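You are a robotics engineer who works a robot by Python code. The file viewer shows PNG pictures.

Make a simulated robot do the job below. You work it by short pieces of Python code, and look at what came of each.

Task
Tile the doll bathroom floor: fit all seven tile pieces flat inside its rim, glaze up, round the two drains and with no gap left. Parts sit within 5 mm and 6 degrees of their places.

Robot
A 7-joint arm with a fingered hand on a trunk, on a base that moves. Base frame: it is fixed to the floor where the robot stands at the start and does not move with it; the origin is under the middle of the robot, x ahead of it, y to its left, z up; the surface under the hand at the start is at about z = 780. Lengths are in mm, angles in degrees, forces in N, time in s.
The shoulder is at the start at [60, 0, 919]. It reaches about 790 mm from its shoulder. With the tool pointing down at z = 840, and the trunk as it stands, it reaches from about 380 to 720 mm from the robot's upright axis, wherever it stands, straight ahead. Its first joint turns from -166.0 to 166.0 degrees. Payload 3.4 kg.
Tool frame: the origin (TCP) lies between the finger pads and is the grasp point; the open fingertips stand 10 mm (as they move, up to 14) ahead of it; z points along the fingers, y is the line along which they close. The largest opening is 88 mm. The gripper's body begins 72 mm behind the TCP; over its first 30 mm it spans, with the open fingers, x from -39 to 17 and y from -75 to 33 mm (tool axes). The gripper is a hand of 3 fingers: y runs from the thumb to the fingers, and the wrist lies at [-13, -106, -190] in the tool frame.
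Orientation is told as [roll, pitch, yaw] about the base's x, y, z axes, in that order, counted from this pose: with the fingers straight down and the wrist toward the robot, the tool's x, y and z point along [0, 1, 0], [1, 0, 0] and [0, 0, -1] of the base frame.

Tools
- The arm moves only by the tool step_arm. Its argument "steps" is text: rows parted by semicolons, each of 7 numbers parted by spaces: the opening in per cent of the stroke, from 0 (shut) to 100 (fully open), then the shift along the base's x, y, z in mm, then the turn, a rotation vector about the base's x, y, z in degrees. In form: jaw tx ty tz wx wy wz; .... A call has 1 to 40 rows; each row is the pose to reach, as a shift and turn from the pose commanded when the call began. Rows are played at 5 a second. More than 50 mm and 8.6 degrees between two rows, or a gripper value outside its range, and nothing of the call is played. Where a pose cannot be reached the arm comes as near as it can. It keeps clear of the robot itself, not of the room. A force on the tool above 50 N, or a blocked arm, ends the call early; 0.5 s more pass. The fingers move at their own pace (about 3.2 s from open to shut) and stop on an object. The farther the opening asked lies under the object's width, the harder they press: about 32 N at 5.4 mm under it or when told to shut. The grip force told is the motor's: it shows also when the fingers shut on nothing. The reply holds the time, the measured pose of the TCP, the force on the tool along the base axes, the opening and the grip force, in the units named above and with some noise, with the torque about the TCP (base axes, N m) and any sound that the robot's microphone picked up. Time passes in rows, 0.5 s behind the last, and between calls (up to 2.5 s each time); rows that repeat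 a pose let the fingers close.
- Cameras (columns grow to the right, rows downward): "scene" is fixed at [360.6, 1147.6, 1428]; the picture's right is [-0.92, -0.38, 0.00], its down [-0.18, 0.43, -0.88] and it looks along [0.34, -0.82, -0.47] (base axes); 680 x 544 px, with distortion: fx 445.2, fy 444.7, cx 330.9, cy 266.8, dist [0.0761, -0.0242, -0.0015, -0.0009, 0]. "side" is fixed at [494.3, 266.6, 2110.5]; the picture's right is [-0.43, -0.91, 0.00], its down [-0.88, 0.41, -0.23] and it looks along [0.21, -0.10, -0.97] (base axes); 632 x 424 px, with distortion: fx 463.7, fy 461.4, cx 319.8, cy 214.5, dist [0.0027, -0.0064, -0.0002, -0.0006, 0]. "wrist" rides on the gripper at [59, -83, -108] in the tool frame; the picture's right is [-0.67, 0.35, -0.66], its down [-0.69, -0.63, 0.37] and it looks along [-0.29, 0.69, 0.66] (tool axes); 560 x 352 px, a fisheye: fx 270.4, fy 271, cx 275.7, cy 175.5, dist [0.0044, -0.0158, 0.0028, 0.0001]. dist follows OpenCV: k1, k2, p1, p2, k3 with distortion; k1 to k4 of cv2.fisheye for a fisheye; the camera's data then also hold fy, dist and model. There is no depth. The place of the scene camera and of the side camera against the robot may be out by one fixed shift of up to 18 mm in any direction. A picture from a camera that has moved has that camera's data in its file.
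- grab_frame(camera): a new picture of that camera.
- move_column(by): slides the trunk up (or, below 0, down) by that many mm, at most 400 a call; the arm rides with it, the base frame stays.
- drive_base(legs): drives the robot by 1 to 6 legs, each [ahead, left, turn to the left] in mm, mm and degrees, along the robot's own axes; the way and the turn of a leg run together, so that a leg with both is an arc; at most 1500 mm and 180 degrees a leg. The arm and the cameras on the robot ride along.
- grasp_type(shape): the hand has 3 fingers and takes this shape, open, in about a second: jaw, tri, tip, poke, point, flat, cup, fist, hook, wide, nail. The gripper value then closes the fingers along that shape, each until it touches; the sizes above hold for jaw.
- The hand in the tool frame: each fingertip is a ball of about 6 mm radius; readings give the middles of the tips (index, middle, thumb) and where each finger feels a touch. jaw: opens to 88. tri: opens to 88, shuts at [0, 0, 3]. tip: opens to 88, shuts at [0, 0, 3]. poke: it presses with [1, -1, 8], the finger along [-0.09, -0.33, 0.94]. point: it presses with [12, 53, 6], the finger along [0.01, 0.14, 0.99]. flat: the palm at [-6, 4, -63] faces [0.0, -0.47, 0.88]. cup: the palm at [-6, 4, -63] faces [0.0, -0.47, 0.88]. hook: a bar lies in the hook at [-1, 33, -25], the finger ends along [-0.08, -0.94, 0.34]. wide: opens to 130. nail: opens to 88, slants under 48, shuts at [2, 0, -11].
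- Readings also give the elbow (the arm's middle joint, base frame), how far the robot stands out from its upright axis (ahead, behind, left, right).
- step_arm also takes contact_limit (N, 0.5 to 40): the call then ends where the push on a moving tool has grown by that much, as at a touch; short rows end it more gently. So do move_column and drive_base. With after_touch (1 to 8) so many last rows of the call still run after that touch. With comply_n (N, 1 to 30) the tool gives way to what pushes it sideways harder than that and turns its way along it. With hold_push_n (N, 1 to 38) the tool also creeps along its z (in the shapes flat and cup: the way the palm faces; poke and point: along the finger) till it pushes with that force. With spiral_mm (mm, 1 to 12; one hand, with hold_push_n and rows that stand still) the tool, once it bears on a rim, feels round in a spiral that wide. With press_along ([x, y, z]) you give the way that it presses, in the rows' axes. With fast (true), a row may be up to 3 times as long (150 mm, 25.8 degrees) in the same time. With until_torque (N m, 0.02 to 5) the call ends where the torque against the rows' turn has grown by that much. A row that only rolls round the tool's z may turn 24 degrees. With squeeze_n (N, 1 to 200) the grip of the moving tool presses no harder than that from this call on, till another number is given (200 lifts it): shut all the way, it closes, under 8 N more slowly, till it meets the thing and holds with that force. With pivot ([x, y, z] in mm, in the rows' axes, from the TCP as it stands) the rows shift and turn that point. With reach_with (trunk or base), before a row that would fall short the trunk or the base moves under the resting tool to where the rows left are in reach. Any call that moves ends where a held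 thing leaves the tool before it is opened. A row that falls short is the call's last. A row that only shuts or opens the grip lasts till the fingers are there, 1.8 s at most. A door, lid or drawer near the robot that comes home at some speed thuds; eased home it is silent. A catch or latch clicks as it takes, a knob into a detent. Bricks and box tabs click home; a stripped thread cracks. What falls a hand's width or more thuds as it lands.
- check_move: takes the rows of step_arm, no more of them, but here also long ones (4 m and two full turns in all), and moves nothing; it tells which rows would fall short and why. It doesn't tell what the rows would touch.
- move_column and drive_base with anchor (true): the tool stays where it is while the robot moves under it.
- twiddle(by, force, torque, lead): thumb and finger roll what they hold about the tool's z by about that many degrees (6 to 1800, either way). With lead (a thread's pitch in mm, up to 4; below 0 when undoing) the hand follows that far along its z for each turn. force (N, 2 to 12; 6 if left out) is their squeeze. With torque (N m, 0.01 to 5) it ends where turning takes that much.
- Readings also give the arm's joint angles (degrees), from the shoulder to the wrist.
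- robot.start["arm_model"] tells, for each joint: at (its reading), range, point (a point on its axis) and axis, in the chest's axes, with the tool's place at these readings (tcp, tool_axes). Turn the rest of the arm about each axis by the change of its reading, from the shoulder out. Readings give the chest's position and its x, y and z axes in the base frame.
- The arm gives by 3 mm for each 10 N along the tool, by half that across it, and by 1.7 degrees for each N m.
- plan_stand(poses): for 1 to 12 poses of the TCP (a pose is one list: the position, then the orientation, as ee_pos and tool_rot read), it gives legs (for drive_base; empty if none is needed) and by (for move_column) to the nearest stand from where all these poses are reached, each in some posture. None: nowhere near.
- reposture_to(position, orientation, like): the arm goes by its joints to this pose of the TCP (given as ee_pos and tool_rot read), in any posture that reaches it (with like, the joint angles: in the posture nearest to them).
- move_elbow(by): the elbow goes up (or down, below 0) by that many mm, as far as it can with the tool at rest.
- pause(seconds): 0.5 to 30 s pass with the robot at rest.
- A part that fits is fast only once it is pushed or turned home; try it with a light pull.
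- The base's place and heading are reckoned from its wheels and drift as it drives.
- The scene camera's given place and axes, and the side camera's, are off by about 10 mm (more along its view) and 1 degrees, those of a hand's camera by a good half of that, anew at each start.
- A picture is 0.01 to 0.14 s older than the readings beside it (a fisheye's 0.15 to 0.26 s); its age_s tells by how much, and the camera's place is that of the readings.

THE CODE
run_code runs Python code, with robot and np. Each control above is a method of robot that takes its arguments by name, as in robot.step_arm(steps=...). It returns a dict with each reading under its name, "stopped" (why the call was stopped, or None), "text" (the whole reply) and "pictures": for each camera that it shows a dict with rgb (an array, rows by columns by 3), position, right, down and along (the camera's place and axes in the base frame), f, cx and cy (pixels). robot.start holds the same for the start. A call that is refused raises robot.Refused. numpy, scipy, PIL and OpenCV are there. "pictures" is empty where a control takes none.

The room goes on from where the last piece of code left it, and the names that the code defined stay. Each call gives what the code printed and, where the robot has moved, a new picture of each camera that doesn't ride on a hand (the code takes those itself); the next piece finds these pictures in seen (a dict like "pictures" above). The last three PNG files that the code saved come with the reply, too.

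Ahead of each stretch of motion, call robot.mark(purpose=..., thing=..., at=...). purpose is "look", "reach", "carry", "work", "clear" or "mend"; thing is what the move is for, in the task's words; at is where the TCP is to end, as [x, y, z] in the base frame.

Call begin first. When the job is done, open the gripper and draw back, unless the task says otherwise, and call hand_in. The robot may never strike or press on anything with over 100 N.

Request:
begin()

```text
The code runs in /workdir/runs/start0.
clock: 0.0
ee_pos: [304.2, -259.6, 1045.4]
tool_rot: [0.0, 0.0, 0.0]
contact_force: [-0.6, 0.0, 0.0]
torque: [-0.01, 0.0, -0.02]
grip_width: 87.7
grip_force: 0.1
shape: jaw
fingertips: [[5.4, 48.9, 1.6], [-8.6, 49.7, 3.3], [-0.2, -50.3, 0.8]]
joint angles: [15.3, -11.0, -40.8, 94.3, 24.2, 73.8, -59.5]
elbow: [30.7, -12.7, 1181.0]
trunk travel left (down, up): [-392.0, 198.0]
robot x, y, heading: [-0.3, -0.1, 0.1]
stands out: [368.0, 259.0, 254.0, 321.0]
chest position: [-0.3, 0.6, 917.8]
chest axes: [[1.0, 0.0, 0.0008], [0.0, 1.0, -0.0002], [-0.0008, 0.0002, 1.0]]
at 0 s; pictures: scene, side
```

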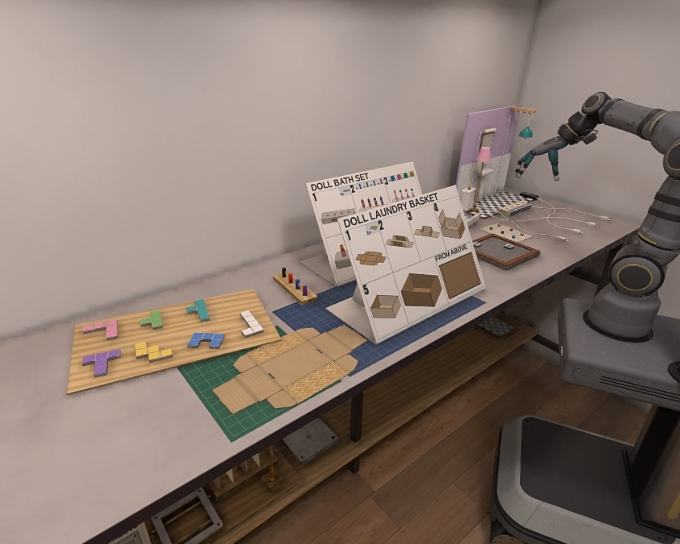

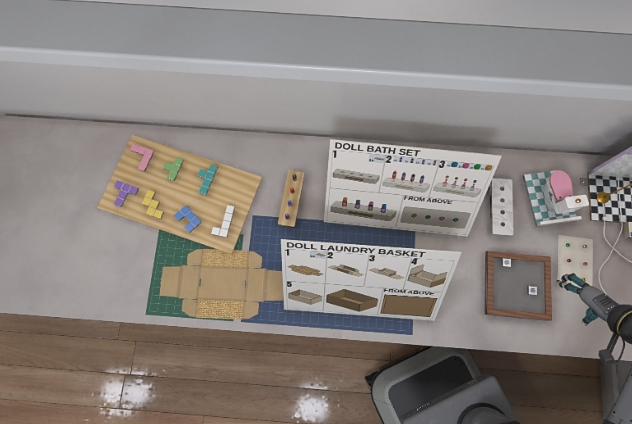

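```python
import cv2, json
from PIL import Image
S=robot.start
print(S.keys())
for k,v in S['pictures'].items():
    print(k,{a:(b if a!='rgb' else b.shape) for a,b in v.items()})
print(S['arm_model'])
def crop(im,x0,y0,x1,y1,s,name):
    c=cv2.resize(im[y0:y1,x0:x1],None,fx=s,fy=s,interpolation=cv2.INTER_CUBIC)
    Image.fromarray(c).save(name)
sd=S['pictures']['side']['rgb']; sc=S['pictures']['scene']['rgb']
crop(sd,90,125,270,260,6,'a.png')
crop(sd,470,230,600,340,8,'b.png')
w=robot.grab_frame(camera='wrist')
print(w.keys()); print(w['text'])
Image.fromarray(w['pictures']['wrist']['rgb']).save('c.png')
```

```text
dict_keys(['stopped', 'text', 'clock', 'ee_pos', 'tool_rot', 'contact_force', 'torque', 'grip_width', 'grip_force', 'shape', 'fingertips', 'joint angles', 'elbow', 'trunk travel left (down, up)', 'robot x, y, heading', 'stands out', 'chest position', 'chest axes', 'pictures', 'arm_model'])
scene {'position': array([ 360.6, 1147.6, 1428. ]), 'right': array([-0.9231, -0.3845,  0.    ]), 'down': array([-0.1799,  0.4319, -0.8838]), 'along': array([ 0.3398, -0.8159, -0.4678]), 'f': 445.2, 'cx': 330.9, 'cy': 266.8, 'fy': 444.7, 'dist': array([ 0.0761, -0.0242, -0.0015, -0.0009,  0.    ]), 'model': 'radial', 'age_s': 0.071, 'rgb': (544, 680, 3)}
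wrist {'position': array([ 221.9, -199.7, 1151.5]), 'right': array([ 0.3465, -0.6699,  0.6566]), 'down': array([-0.6298, -0.685 , -0.3664]), 'along': array([ 0.6953, -0.2865, -0.6592]), 'f': 270.4, 'cx': 275.7, 'cy': 175.5, 'fy': 271.0, 'dist': array([ 0.0044, -0.0158,  0.0028,  0.0001]), 'model': 'fisheye', 'age_s': 0.197, 'rgb': (352, 560, 3)}
side {'position': array([ 494.3,  266.6, 2110.5]), 'right': array([-0.4251, -0.9052,  0.    ]), 'down': array([-0.8803,  0.4134, -0.2329]), 'along': array([ 0.2108, -0.099 , -0.9725]), 'f': 463.7, 'cx': 319.8, 'cy': 214.5, 'fy': 461.4, 'dist': array([ 0.0027, -0.0064, -0.0002, -0.0006,  0.    ]), 'model': 'radial', 'age_s': 0.07, 'rgb': (424, 632, 3)}
{'at': [15.29, -10.99, -40.8, 94.33, 24.15, 73.78, -59.54], 'range': [[-164.0, 164.0], [-84.0, 118.0], [-147.0, 147.0], [2.0, 147.0], [-164.0, 164.0], [-115.0, 115.0], [-172.0, 172.0]], 'point': [[60.6, -0.1, -153.2], [60.7, -0.2, 0.3], [46.4, 3.8, 77.0], [31.6, -15.4, 260.9], [82.1, -98.1, 301.7], [199.8, -272.9, 316.3], [241.8, -272.9, 260.3]], 'axis': [[-0.0008, 0.0002, -1.0], [0.2637, 0.9646, 0.0], [-0.1832, 0.0501, 0.9818], [0.8185, 0.561, 0.1241], [0.5568, -0.8277, 0.0692], [0.6889, 0.5068, 0.5183], [0.6011, 0.0001, -0.7992]], 'slides': [False, False, False, False, False, False, False], 'tcp': [305.5, -260.2, 126.4], 'tool_axes': [[0.0001, 1.0, 0.0002], [1.0, -0.0001, -0.0009], [-0.0009, 0.0002, -1.0]]}
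dict_keys(['stopped', 'text', 'taken', 'pictures'])
taken
at 0 s; pictures: a.png, b.png, c.png
```

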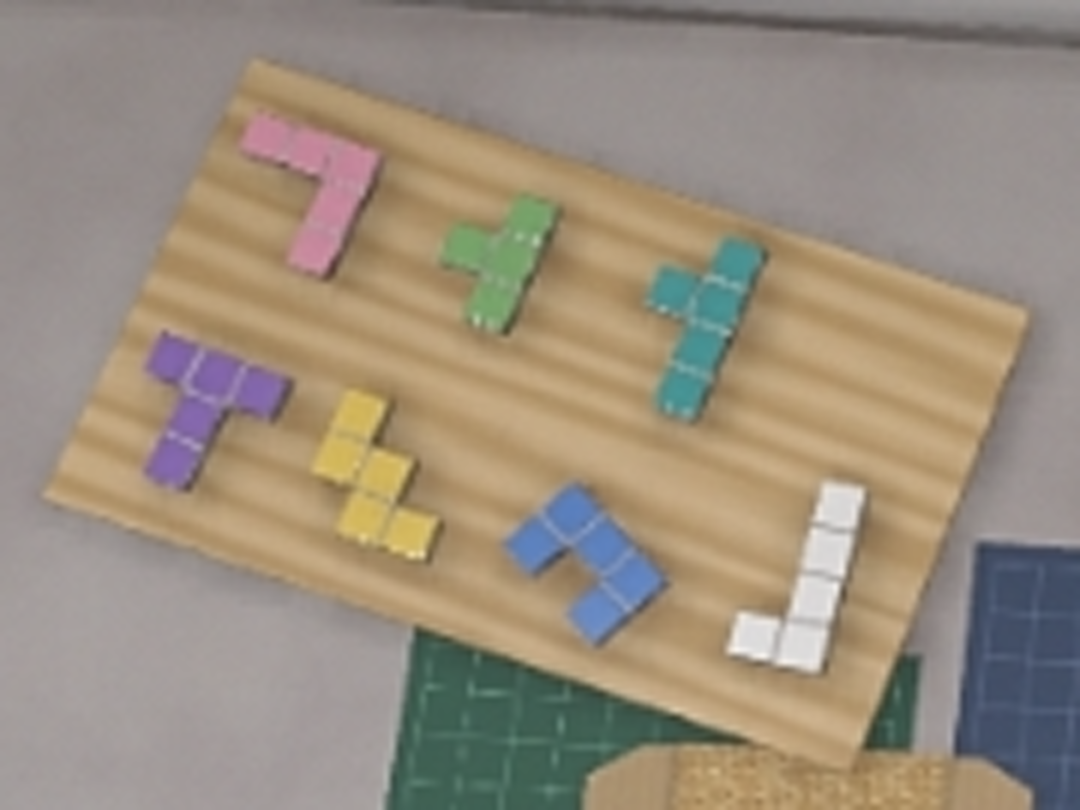

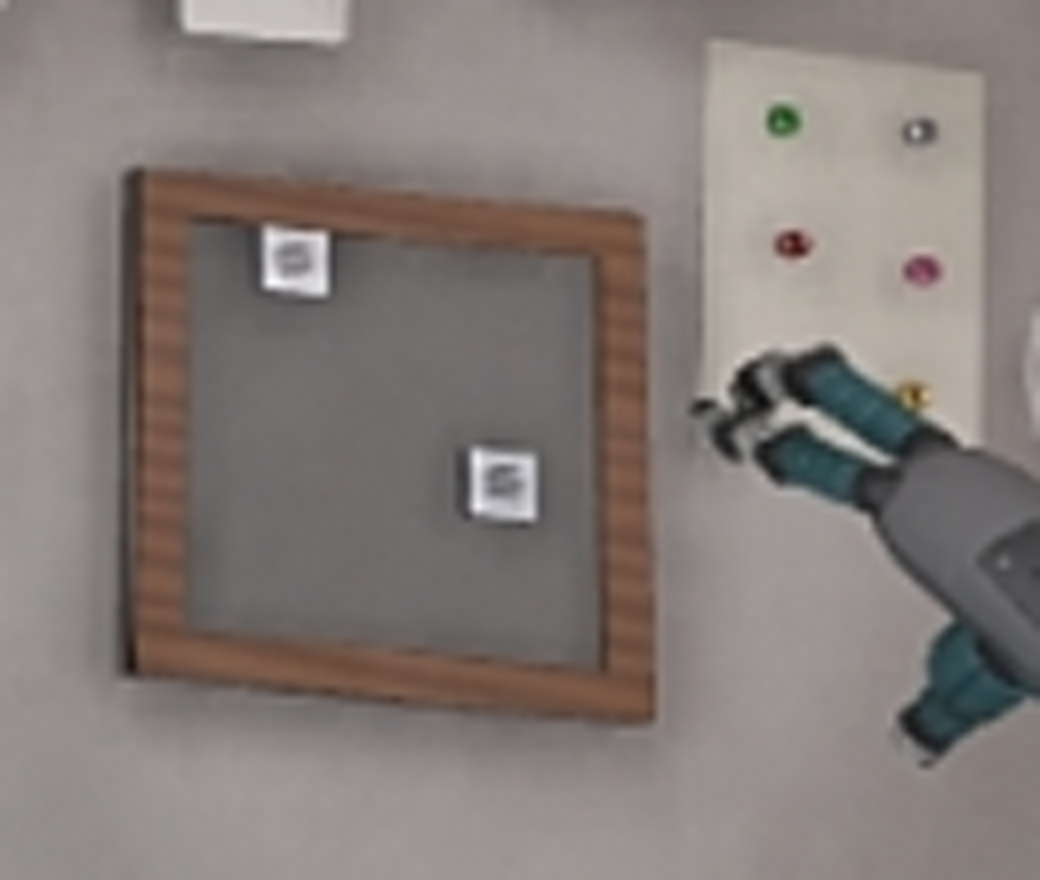

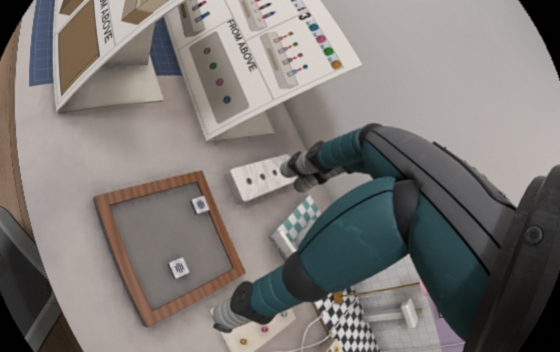

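```python
def Kof(c): return np.array([[c['f'],0,c['cx']],[0,c.get('fy',c['f']),c['cy']],[0,0,1.]])
def Rof(c): return np.array([c['right'],c['down'],c['along']],float)
def proj(c,P):
    P=np.asarray(P,float).reshape(-1,3)
    q=(P-np.asarray(c['position']))@Rof(c).T
    d=c['dist']
    if c['model']=='fisheye':
        r=np.hypot(q[:,0],q[:,1]); th=np.arctan2(r,q[:,2])
        td=th*(1+d[0]*th**2+d[1]*th**4+d[2]*th**6+d[3]*th**8)
        x=q[:,0]/np.maximum(r,1e-9)*td; y=q[:,1]/np.maximum(r,1e-9)*td
    else:
        a=q[:,0]/q[:,2]; b=q[:,1]/q[:,2]; r2=a*a+b*b
        k=1+d[0]*r2+d[1]*r2**2+d[4]*r2**3
        x=a*k+2*d[2]*a*b+d[3]*(r2+2*a*a); y=b*k+d[2]*(r2+2*b*b)+2*d[3]*a*b
    return np.c_[c['f']*x+c['cx'],c['fy']*y+c['cy']]
def rays(c,uv):
    uv=np.asarray(uv,float).reshape(-1,1,2)
    if c['model']=='fisheye':
        n=cv2.fisheye.undistortPoints(uv,Kof(c),np.asarray(c['dist'],float)).reshape(-1,2)
    else:
        n=cv2.undistortPoints(uv,Kof(c),np.asarray(c['dist'],float)).reshape(-1,2)
    d=np.c_[n,np.ones(len(n))]@Rof(c)
    return d/np.linalg.norm(d,axis=1)[:,None]
def back(c,uv,z):
    d=rays(c,uv); p=np.asarray(c['position'])
    return p+d*((z-p[2])/d[:,2])[:,None]
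def avg(cam,n=6):
    fs=[robot.grab_frame(camera=cam)['pictures'][cam] for i in range(n)]
    c=dict(fs[-1]); c['rgb']=np.mean([f['rgb'].astype(np.float32) for f in fs],0)
    for k in ['position','right','down','along']:
        c[k]=np.mean([f[k] for f in fs],0)
    return c
def u8(a): return np.clip(a,0,255).astype(np.uint8)
def ortho(c,x0,x1,y0,y1,z,s,grid=None):
    # picture: up=+x, right=-y
    xs=x1-(np.arange(int((x1-x0)*s))+.5)/s; ys=y1-(np.arange(int((y1-y0)*s))+.5)/s
    X,Y=np.meshgrid(xs,ys,indexing='ij')
    uv=proj(c,np.c_[X.ravel(),Y.ravel(),np.full(X.size,z)]).reshape(X.shape+(2,)).astype(np.float32)
    im=u8(cv2.remap(np.asarray(c['rgb'],np.float32),uv[...,0],uv[...,1],cv2.INTER_CUBIC)).copy()
    if grid:
        for x in np.arange(np.ceil(x0/grid)*grid,x1,grid):
            r=int((x1-x)*s); ov=im.copy(); cv2.line(ov,(0,r),(im.shape[1],r),(255,255,0),1); im=cv2.addWeighted(ov,.35,im,.65,0); cv2.putText(im,str(int(x)),(2,r-2),0,.4,(255,0,0),1)
        for y in np.arange(np.ceil(y0/grid)*grid,y1,grid):
            r=int((y1-y)*s); ov=im.copy(); cv2.line(ov,(r,0),(r,im.shape[0]),(255,255,0),1); im=cv2.addWeighted(ov,.35,im,.65,0); cv2.putText(im,str(int(y)),(r+2,12),0,.4,(255,0,0),1)
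    return im
def save(im,n): Image.fromarray(u8(im)).save(n)
SD0=avg('side',10); SC0=avg('scene',10); W0=avg('wrist',10)
save(ortho(SD0,-100,1300,-600,1200,780,0.8,100),'a.png')
save(ortho(SC0,-100,1300,-600,1200,780,0.8,100),'b.png')
save(ortho(W0,150,650,-350,150,780,2,50),'c.png')
print(W0['position'],W0['along'])
```

```text
[ 221.9 -199.7 1151.5] [ 0.6953 -0.2865 -0.6592]
at 0 s; pictures: a.png, b.png, c.png
```

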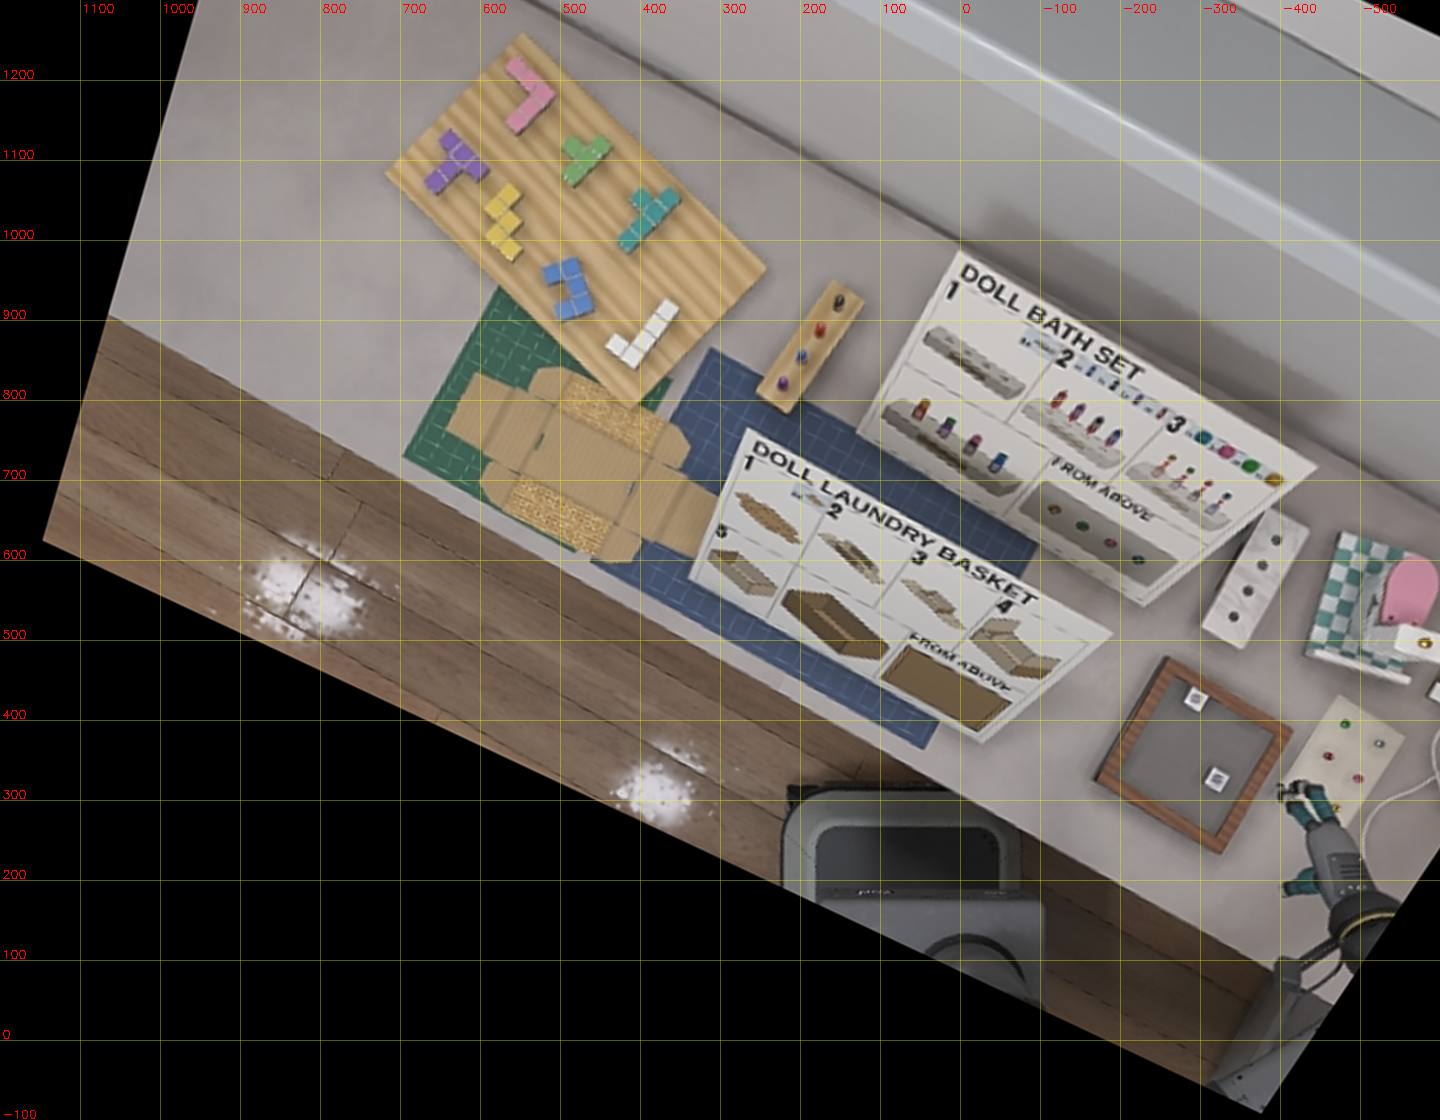

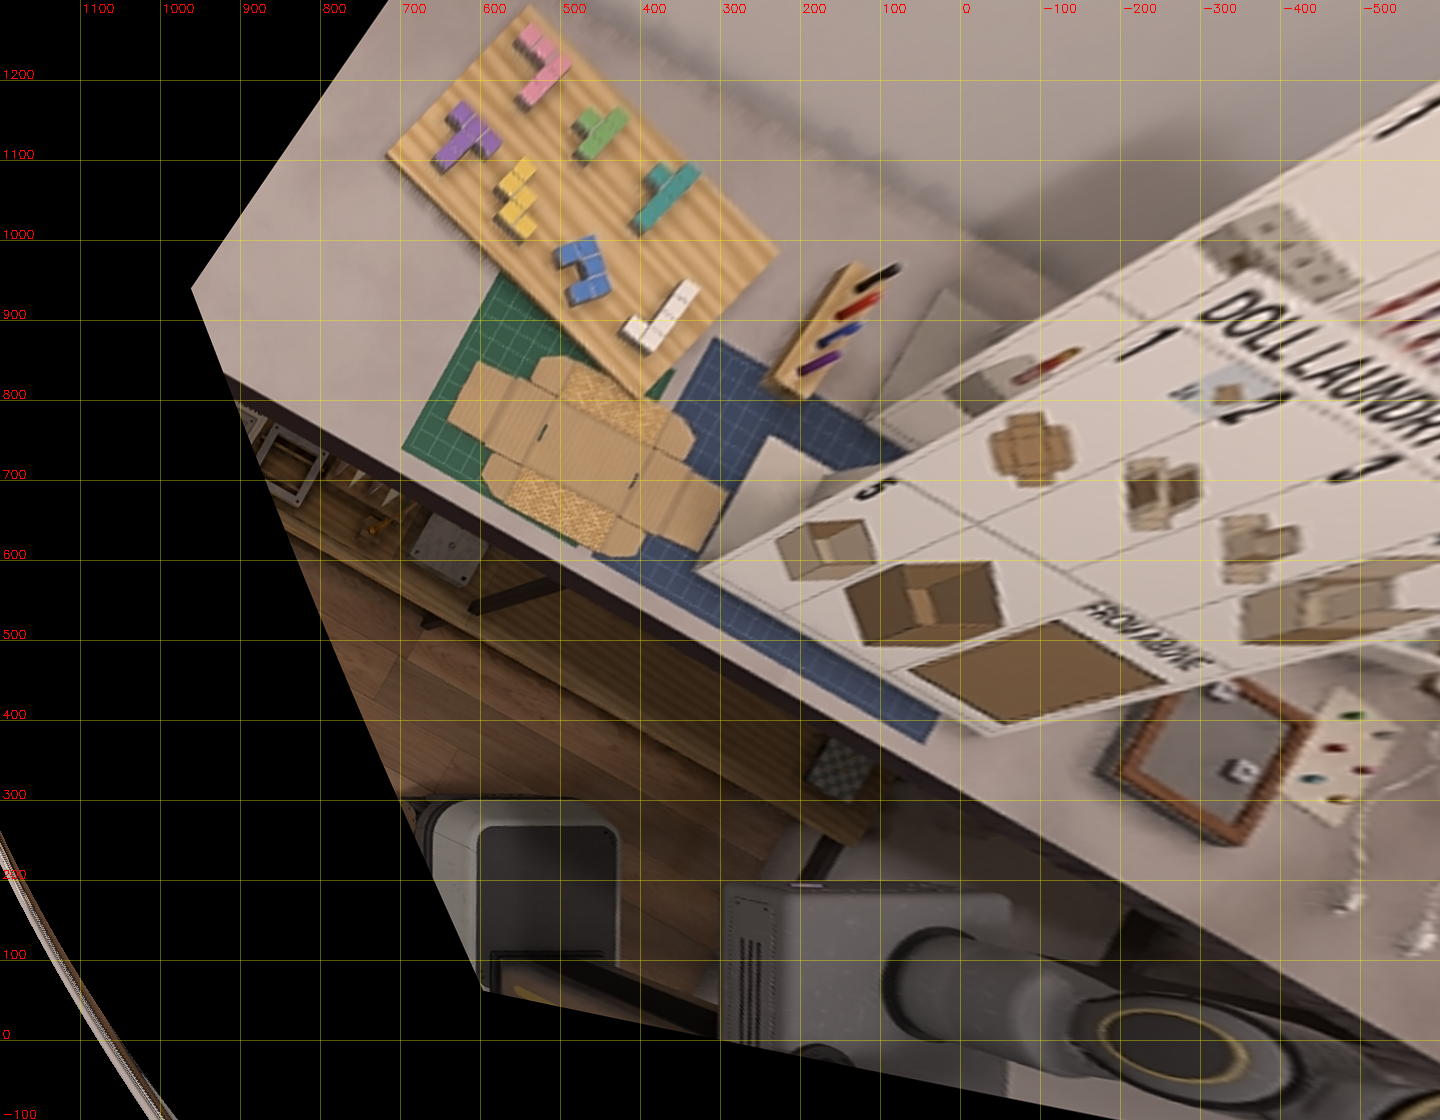

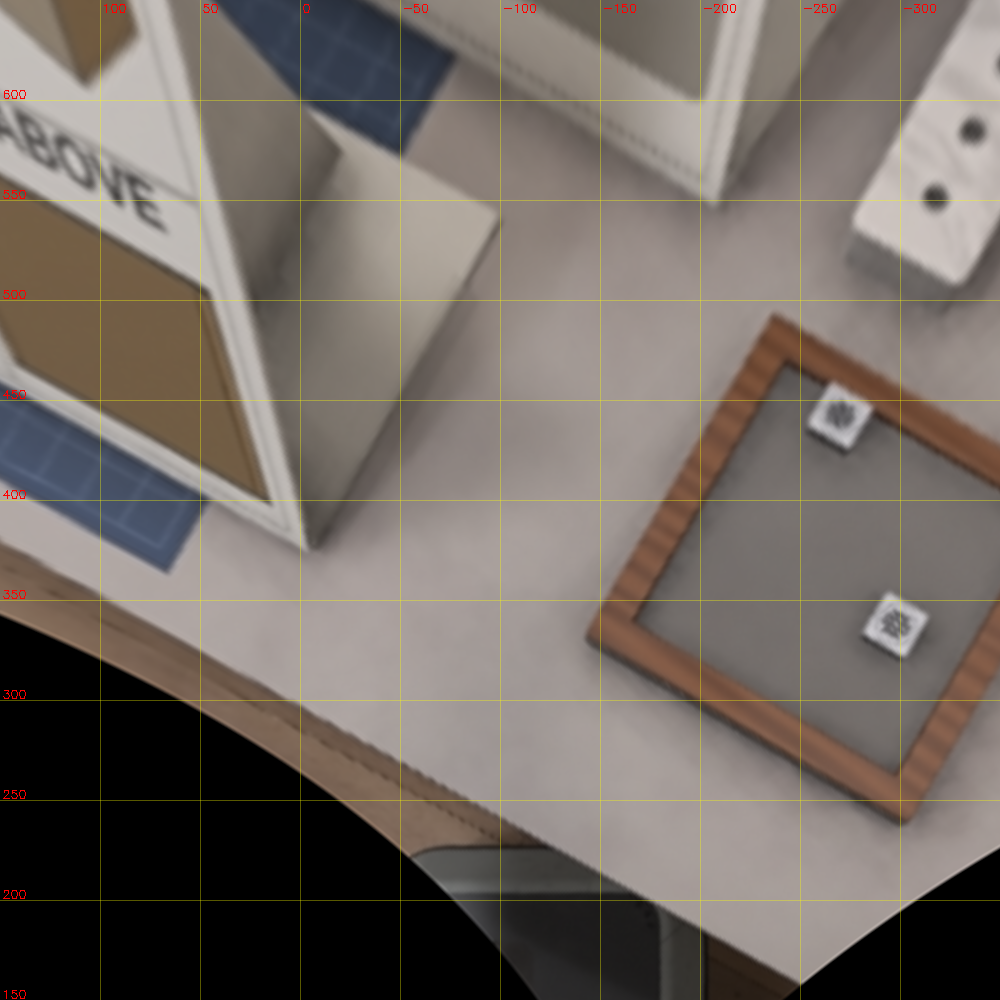

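```python
shapes={'pink':[(0,0),(0,1),(0,2),(1,2),(2,2)],
'green':[(0,1),(1,1),(2,1),(1,0)],
'teal':[(0,1),(1,1),(2,1),(3,1),(1,0)],
'purple':[(0,0),(0,1),(0,2),(1,1),(2,1)],
'yellow':[(0,0),(1,0),(1,1),(2,1),(2,2)],
'blue':[(0,0),(0,1),(1,1),(2,1),(2,0)],
'white':[(0,1),(1,1),(2,1),(3,1),(3,0)]}
def rot(c,k):
    for i in range(k): c=[(-b,a) for a,b in c]   # ccw seen from above (row down, col right)
    return c
def norm(c):
    r=min(a for a,b in c); s=min(b for a,b in c); return [(a-r,b-s) for a,b in c]
def solve(flip):
    free={(r,c) for r in range(6) for c in range(6)}-{(0,1),(3,4)}
    pl={}
    for n,c in shapes.items():
        L=[];seen_=set()
        for f in ([0,1] if flip else [0]):
            for k in range(4):
                cc=norm(rot([(a,-b) for a,b in c] if f else c,k))
                if frozenset(cc) in seen_: continue
                seen_.add(frozenset(cc))
                for r in range(6):
                    for s in range(6):
                        q=[(a+r,b+s) for a,b in cc]
                        if set(q)<=free: L.append((f,k,q))
        pl[n]=L
    out=[]
    def rec(fr,left,cur):
        if not fr: out.append(dict(cur)); return
        m=min(fr)
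        for n in left:
            for p in pl[n]:
                if m in p[2] and set(p[2])<=fr: rec(fr-set(p[2]),left-{n},cur+[(n,p)])
    rec(free,set(shapes),[])
    return out
sols=solve(False); print(len(sols),len(solve(True)))
for s in sols:
    g=[['DRAIN ']*6 for _ in range(6)]
    for n,p in s.items():
        for a,b in p[2]: g[a][b]=n.ljust(6)
    print('\n'.join(' '.join(r) for r in g)); print({n:p[:2] for n,p in s.items()})
crop(u8(SC0['rgb']),60,280,290,400,6,'a.png')
crop(u8(SC0['rgb']),250,250,680,544,3,'b.png')
crop(u8(W0['rgb']),80,160,260,335,6,'c.png')
def uv_(p): p=np.atleast_2d(p); return np.c_[.866*p[:,0]-.5*p[:,1],.5*p[:,0]+.866*p[:,1]].round()
p=back(SC0,[[354,470]],0); print(p,uv_(p))
```

```text
1 2
teal   DRAIN  green  purple purple purple
teal   green  green  green  purple white 
teal   teal   yellow yellow purple white 
teal   yellow yellow pink   DRAIN  white 
blue   yellow blue   pink   white  white 
blue   blue   blue   pink   pink   pink  
{'teal': (0, 2), 'green': (0, 3), 'purple': (0, 0), 'white': (0, 0), 'yellow': (0, 3), 'pink': (0, 2), 'blue': (0, 3)}
[[708.56017979  91.80486589   0.        ]] [[568. 434.]]
at 0 s; pictures: a.png, b.png, c.png
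```

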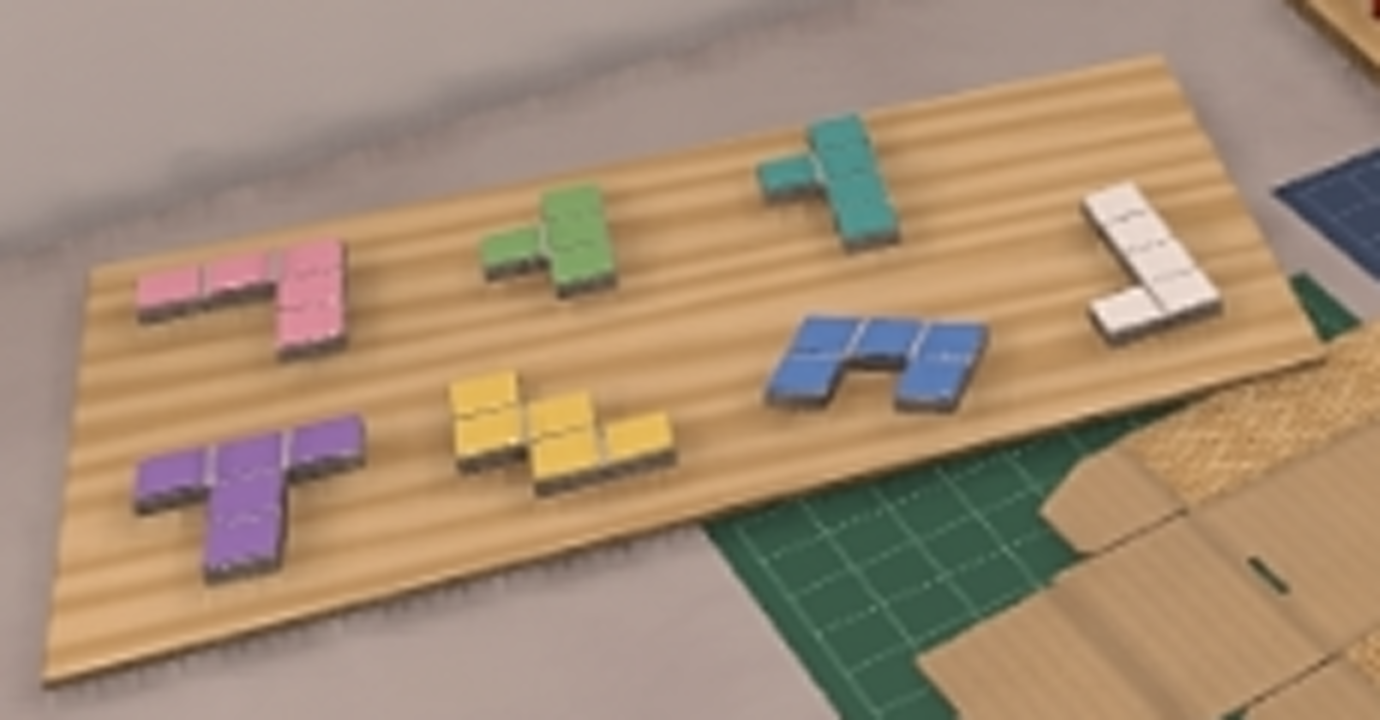

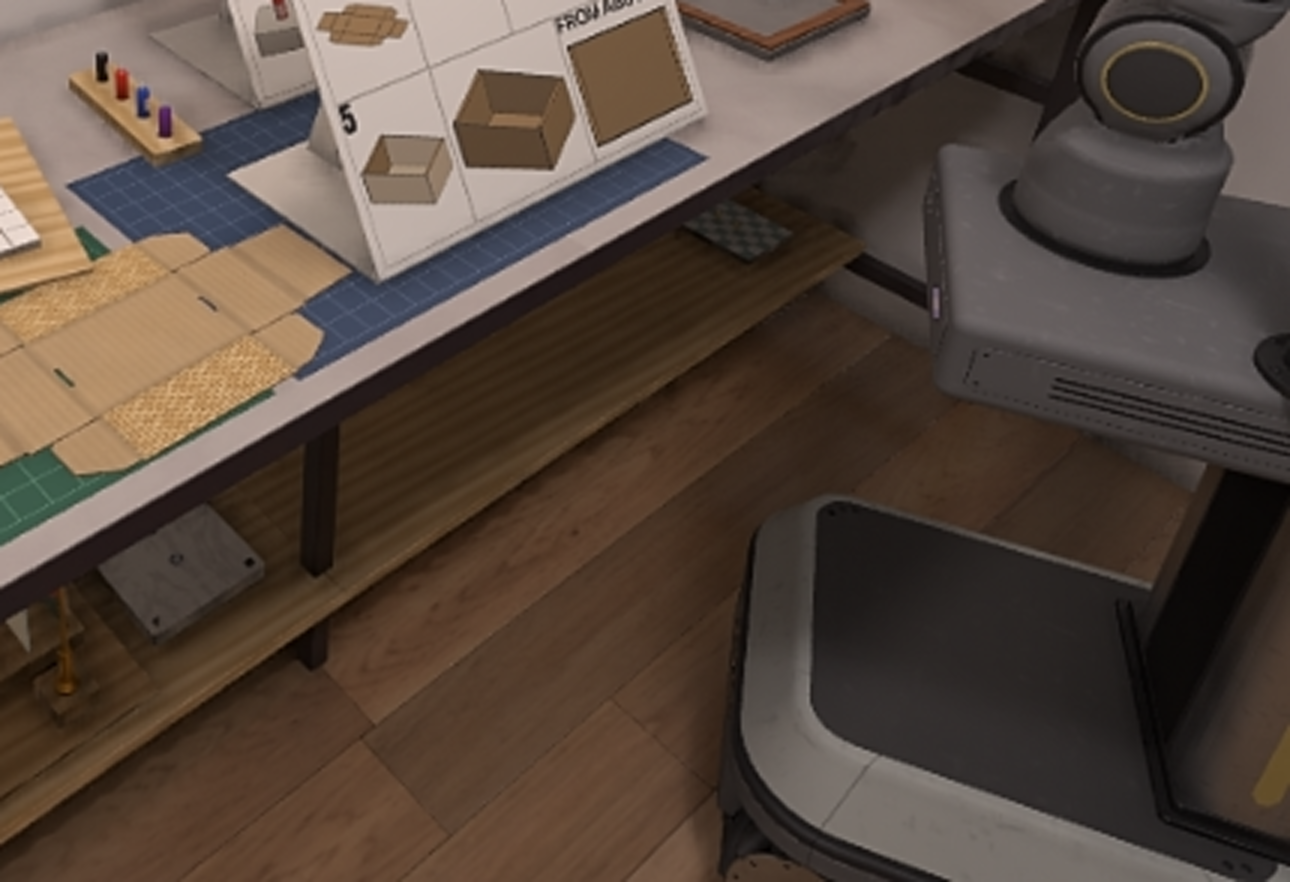

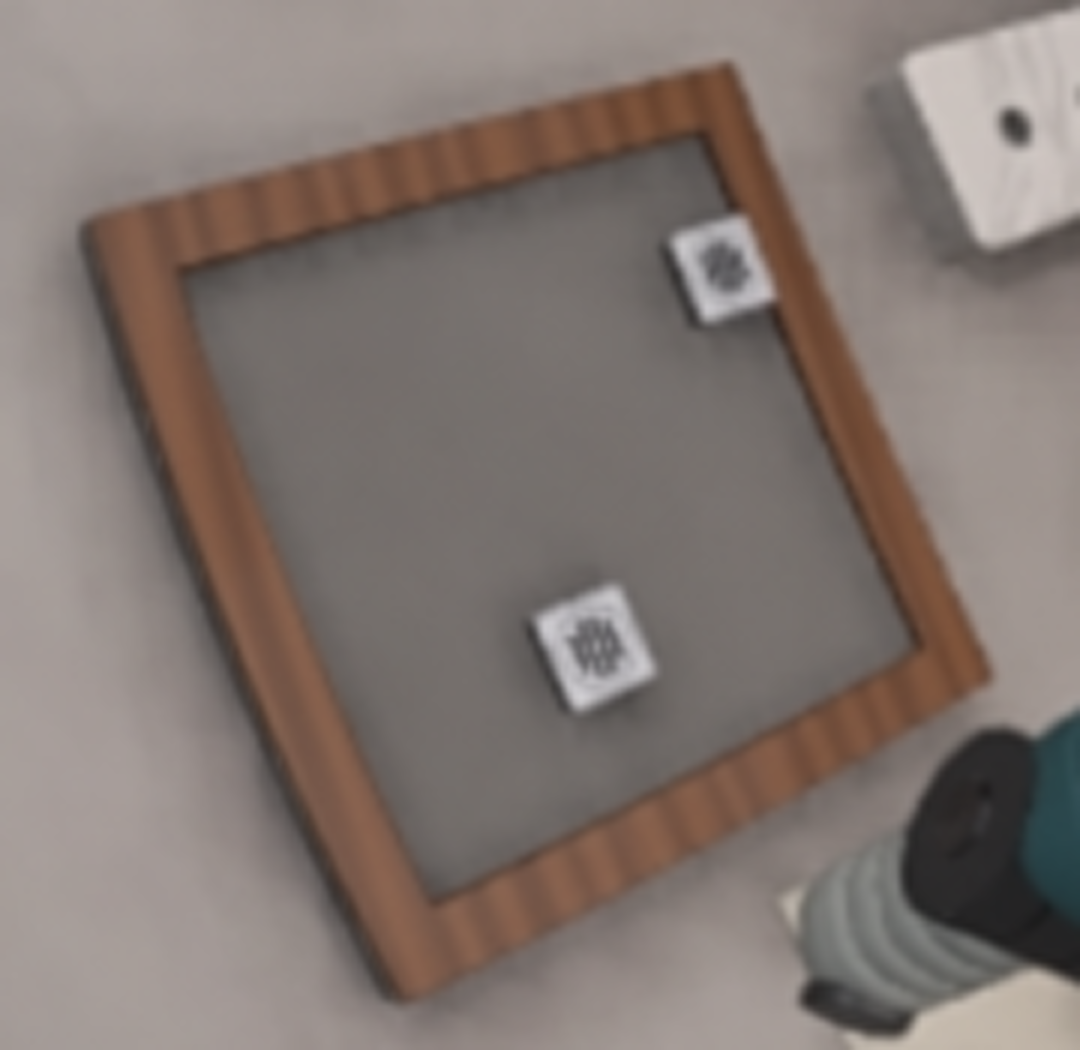

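```python
def tri(obs):
    A=np.zeros((3,3));b=np.zeros(3)
    for c,uv in obs:
        d=rays(c,[uv])[0]; M=np.eye(3)-np.outer(d,d); A+=M; b+=M@np.asarray(c['position'])
    return np.linalg.solve(A,b)
pts={'laundryTL':((338,219),(281,239)),'laundryTR':((456,185),(461,252)),'laundryBL':((376,343),(284,309)),'laundryBR':((485,289),(432,320)),
'bathTL':((307,181),(331,139)),'bathTR':((413,162),(501,155)),'bathBL':((335,286),(324,222)),
'boardFL':((67.5,393),(97,207.5)),'boardBL':((75,324.5),(132,135)),'boardBR':((253.5,289),(261.5,177)),'boardFR':((280.5,339.5),(232,253))}
for n,(a,b) in pts.items():
    p=tri([(SC0,a),(SD0,b)]); print(n,p.round(),uv_(p))
for z in (150,180,200,220):
    print(z,'leg/shelf',uv_(back(SC0,[[355,441]],z)),'shelf edge',uv_(back(SC0,[[260,517],[537,331]],z)).ravel())
for z in (200,250,300):
    print(z,'base',back(SC0,[[497,480],[503,425],[530,416],[540,530]],z).round().tolist())
for z in (640,660,700,710): print(z,back(SC0,[[564,298],[566,355],[565,381]],z).round().tolist())
print('edge',uv_(back(SC0,[[250,445],[597,250],[70,543]],780)),uv_(back(SD0,[[0,313],[590,356]],780)),uv_(back(W0,[[18,150],[60,330]],780)))
crop(u8(SC0['rgb']),480,60,680,544,2.2,'a.png')
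crop(u8(SC0['rgb']),440,90,620,280,5,'b.png')
crop(u8(W0['rgb']),200,110,420,350,5,'c.png')
```

```text
laundryTL [ 710.  265. 1049.] [[482. 585.]]
laundryTR [ 504. -100. 1046.] [[487. 166.]]
laundryBL [580. 339. 788.] [[333. 584.]]
laundryBR [376. -23. 782.] [[337. 168.]]
bathTL [ 885.   55. 1057.] [[739. 490.]]
bathTR [ 674. -306. 1044.] [[737.  71.]]
bathBL [763. 132. 787.] [[594. 496.]]
boardFL [1085.  721.  790.] [[ 580. 1167.]]
boardBL [1260.  550.  793.] [[ 816. 1107.]]
boardBR [964. 243. 791.] [[714. 692.]]
boardFR [790. 411. 786.] [[479. 751.]]
150 leg/shelf [[566. 435.]] shelf edge [ 530.  831.  539. -674.]
180 leg/shelf [[547. 452.]] shelf edge [ 512.  839.  521. -631.]
200 leg/shelf [[534. 464.]] shelf edge [ 499.  845.  508. -602.]
220 leg/shelf [[521. 475.]] shelf edge [ 487.  850.  496. -573.]
200 base [[247.0, 100.0, 200.0], [243.0, -133.0, 200.0], [159.0, -215.0, 200.0], [129.0, 212.0, 200.0]]
250 base [[251.0, 142.0, 250.0], [248.0, -81.0, 250.0], [167.0, -159.0, 250.0], [138.0, 251.0, 250.0]]
300 base [[256.0, 185.0, 300.0], [253.0, -29.0, 300.0], [175.0, -104.0, 300.0], [147.0, 289.0, 300.0]]
640 [[140.0, -318.0, 640.0], [147.0, 2.0, 640.0], [154.0, 115.0, 640.0]]
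660 [[146.0, -281.0, 660.0], [152.0, 31.0, 660.0], [159.0, 141.0, 660.0]]
700 [[157.0, -206.0, 700.0], [163.0, 89.0, 700.0], [169.0, 193.0, 700.0]]
710 [[160.0, -188.0, 710.0], [166.0, 103.0, 710.0], [172.0, 206.0, 710.0]]
edge [[ 265.  951.]
 [ 275. -331.]
 [ 273. 1227.]] [[ 252. 1374.]
 [ 274. -270.]] [[ 259.  133.]
 [ 247. -103.]]
at 0 s; pictures: a.png, b.png, c.png
```

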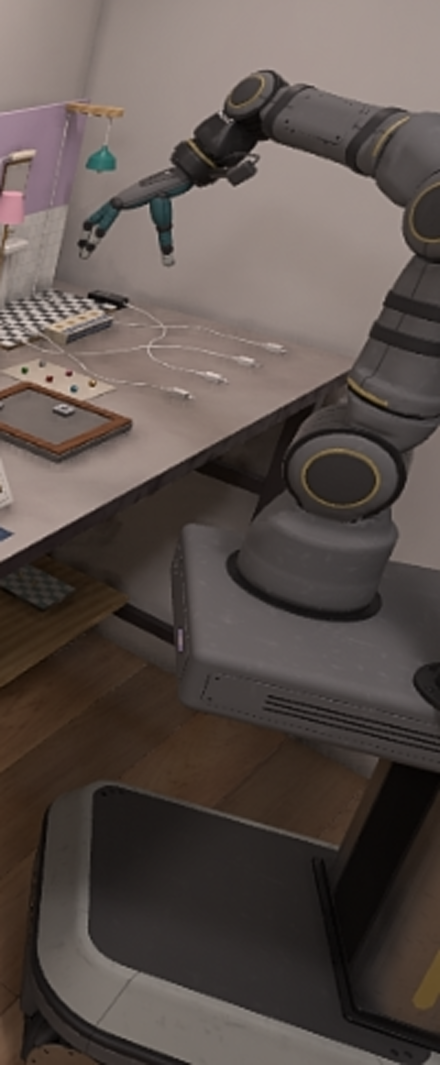

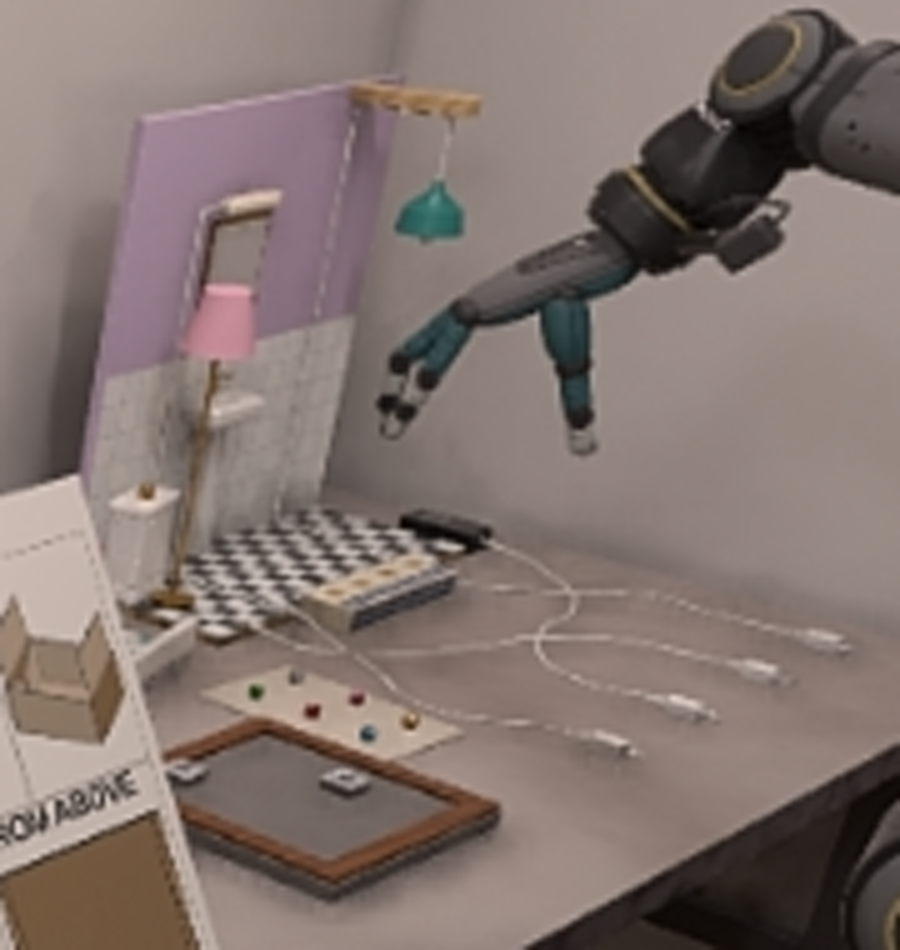

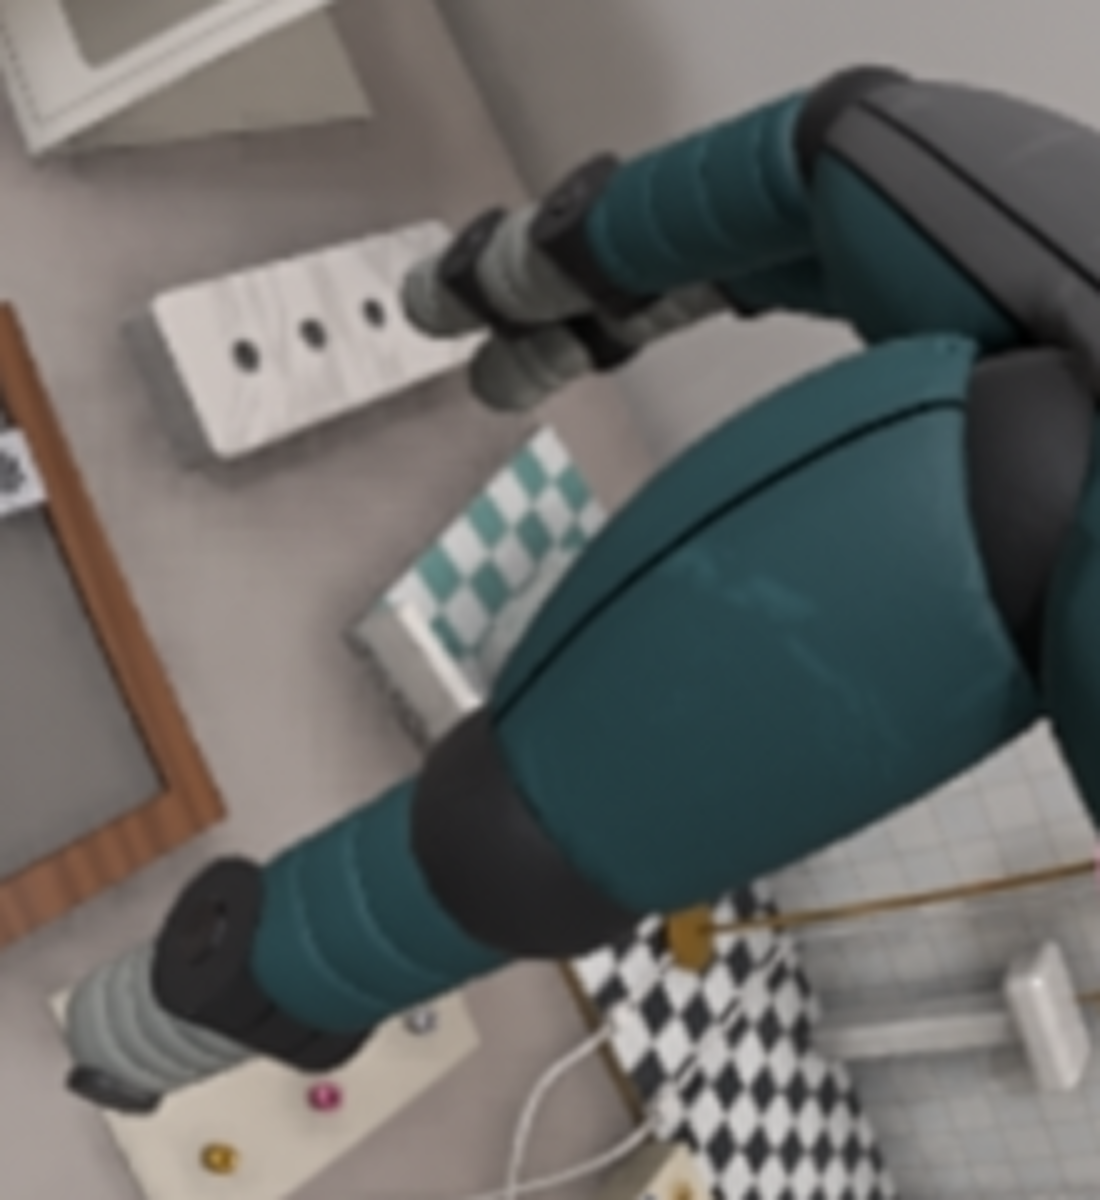

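```python
from scipy.spatial.transform import Rotation as Ro
from scipy.optimize import least_squares
AM=S['arm_model']
R0=np.array([[0,1,0],[1,0,0],[0,0,-1.]]).T
def Rtool(rpy): return Ro.from_euler('xyz',rpy,degrees=True).as_matrix()@R0
def Rz(a): return Ro.from_euler('z',a,degrees=True).as_matrix()
def fk(q):
    R=np.eye(3);t=np.zeros(3);P=[]
    for i in range(7):
        p=np.array(AM['point'][i]);a=np.array(AM['axis'][i]);P.append(R@p+t)
        Ri=Ro.from_rotvec(a*np.radians(q[i]-AM['at'][i])).as_matrix()
        t=t+R@(p-Ri@p);R=R@Ri
    return R@np.array(AM['tcp'])+t,R@np.array(AM['tool_axes']).T,np.array(P)
rg=np.array(AM['range'])
def ik(p,yaw,q0):
    Rt=Rtool([0,0,yaw])
    def f(q):
        a,R,P=fk(q); return np.r_[a-p,300*Ro.from_matrix(R@Rt.T).as_rotvec(),0.01*q[2]]
    r=least_squares(f,np.clip(q0,rg[:,0]+1,rg[:,1]-1),bounds=(rg[:,0],rg[:,1])); return r.x,np.abs(r.fun[:6]).max()
def xy(u,v): return np.array([.8660254*u+.5*v,-.5*u+.8660254*v])
def test(name,stand,u,v,z,psi):
    q,e=ik(np.array([u-stand[0],v-stand[1],z-1108]),psi,[0,30,0,90,0,50,0]); print(name,stand,(u,v,z),psi,q.round(),round(e,1))
test('pink pick',(160,860),731,1050,795,76)
test('carry',(160,860),560,860,1100,0)
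test('pink place',(50,80),427,-62,797,-90)
test('white pick',(130,720),572,770,795,85)
test('white place',(100,50),460,-112,797,90)
test('teal pick',(160,860),695,848,795,-104)
test('teal place',(80,50),470,0,797,90)
test('teal place',(100,50),470,-12,797,-180)
test('blue place',(100,50),396,-12,797,-180)
test('green place',(60,50),508,-37,797,0)
```

```text
pink pick (160, 860) (731, 1050, 795) 76 [ -10.   68.    0.   65.   53.   44. -105.] 0.0
carry (160, 860) (560, 860, 1100) 0 [  3. -23.   0. 133.   3.  34.  -5.] 0.0
pink place (50, 80) (427, -62, 797) -90 [  7.  42.  -0. 125. -79.  38. 157.] 0.0
white pick (130, 720) (572, 770, 795) 85 [   8.   50.    0.  104.   58.   45. -142.] 0.0
white place (100, 50) (460, -112, 797) 90 [  41.   52.    0.   98.   32.   60. -154.] 0.0
teal pick (160, 860) (695, 848, 795) -104 [-11.  67.  -0.  68. -36.  67. 136.] 0.0
teal place (80, 50) (470, 0, 797) 90 [  24.   48.    0.  107.   45.   51. -151.] 0.0
teal place (100, 50) (470, -12, 797) -180 [  1.  54.  -7.  96.   1.  68. 172.] 0.0
blue place (100, 50) (396, -12, 797) -180 [  2.  45.  -7. 115.  -0.  56. 172.] 0.0
green place (60, 50) (508, -37, 797) 0 [ 19.  41.   0. 126. -28. -25.  10.] 0.0
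at 0 s; pictures: none, as the robot has not moved
```

```python
LOG=[]
def rep(r):
    global last
    last=r; LOG.append({k:v for k,v in r.items() if k!='pictures'})
    print({k:r.get(k) for k in ['stopped','clock','ee_pos','tool_rot','contact_force','grip_width','grip_force','joint angles','robot x, y, heading','chest position']})
    return r
def leg_to(u,v,h=-30.):
    x,y,h0=last['robot x, y, heading']
    d=Rz(-h0)[:2,:2]@(xy(u,v)-[x,y]); th=np.radians(h-h0)
    if abs(th)>1e-4:
        V=np.array([[np.sin(th),-(1-np.cos(th))],[1-np.cos(th),np.sin(th)]])/th
        d=np.linalg.solve(V,d)
    return [float(round(d[0],1)),float(round(d[1],1)),float(round(h-h0,2))]
robot.mark(purpose='reach',thing='pink tile piece',at=[1158,543,795])
rep(robot.move_column(by=190))
W1=avg('wrist',8); SC1=avg('scene',3); SD1=avg('side',3)
print(leg_to(155,860))
for y in (130,150,190):
    d=rays(SC1,[[566,300]])[0]
save(W1['rgb'],'a.png')
```

```text
{'stopped': None, 'clock': 3.0, 'ee_pos': [304.2, -259.5, 1233.4], 'tool_rot': [0.0, -0.1, 0.0], 'contact_force': [-0.2, -0.1, 0.2], 'grip_width': 87.7, 'grip_force': 0.1, 'joint angles': [15.9, -10.9, -40.4, 94.5, 24.4, 73.7, -59.8], 'robot x, y, heading': [-0.3, -0.1, 0.1], 'chest position': [-0.6, 0.9, 1108.0]}
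[377.6, 799.6, -30.1]
at 3 s; pictures: scene, side, a.png
```

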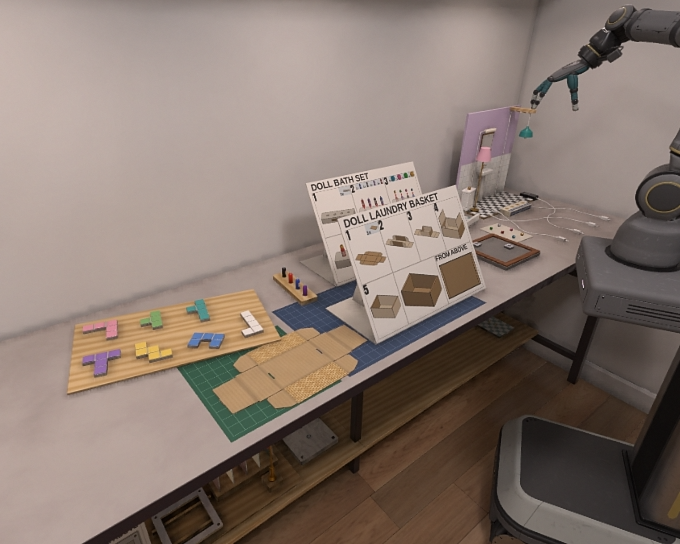

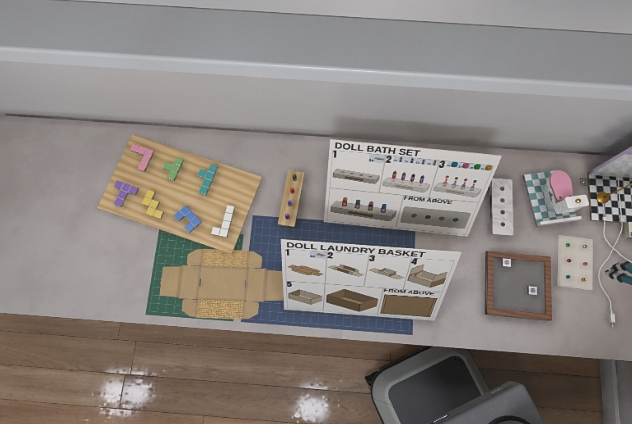

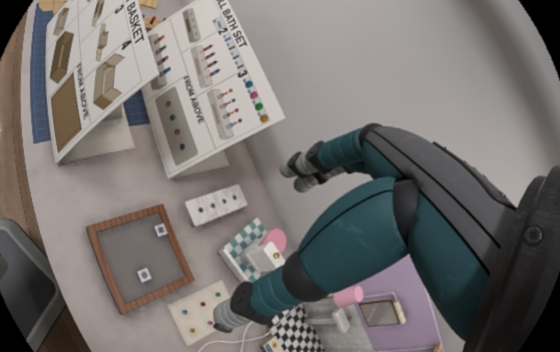

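```python
c0=dict(SC0); c0['position']=SC0['position']+[0,0,190]
pb=tri([(c0,(564,379)),(SC1,(578,311))]); pt=tri([(c0,(564,298)),(SC1,(580,237))]); print(pb,pt)
if pb[2]>825 and pb[0]<200:
    rep(robot.drive_base(legs=[leg_to(155,860)]))
    print(last['text'])
    W2=avg('wrist',8); save(cv2.resize(W2['rgb'],None,fx=2,fy=2,interpolation=cv2.INTER_CUBIC),'a.png')
```

```text
[173.65016131 165.4856534  874.07754206] [ 170.98012562 -128.60040488  931.82372176]
{'stopped': None, 'clock': 7.7, 'ee_pos': [691.2, 276.8, 1234.8], 'tool_rot': [0.0, 0.0, -30.1], 'contact_force': [-0.2, 0.0, -0.2], 'grip_width': 87.7, 'grip_force': 0.0, 'joint angles': [15.8, -10.9, -40.4, 94.3, 24.4, 73.8, -59.7], 'robot x, y, heading': [558.7, 656.5, -30.0], 'chest position': [559.3, 654.8, 1108.1]}
clock: 7.7
ee_pos: [691.2, 276.8, 1234.8]
tool_rot: [0.0, 0.0, -30.1]
contact_force: [-0.2, 0.0, -0.2]
torque: [0.03, 0.01, -0.03]
grip_width: 87.7
grip_force: 0.0
shape: jaw
fingertips: [[5.4, 48.9, 1.6], [-8.6, 49.7, 3.3], [-0.2, -50.3, 0.8]]
joint angles: [15.8, -10.9, -40.4, 94.3, 24.4, 73.8, -59.7]
elbow: [577.5, 625.8, 1369.9]
trunk travel left (down, up): [-581.0, 9.0]
robot x, y, heading: [558.7, 656.5, -30.0]
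stands out: [367.0, 279.0, 270.0, 321.0]
chest position: [559.3, 654.8, 1108.1]
chest axes: [[0.8651, -0.5017, 0.0009], [0.5017, 0.8651, 0.0002], [-0.0009, 0.0003, 1.0]]
at 8 s; pictures: scene, side, a.png
```

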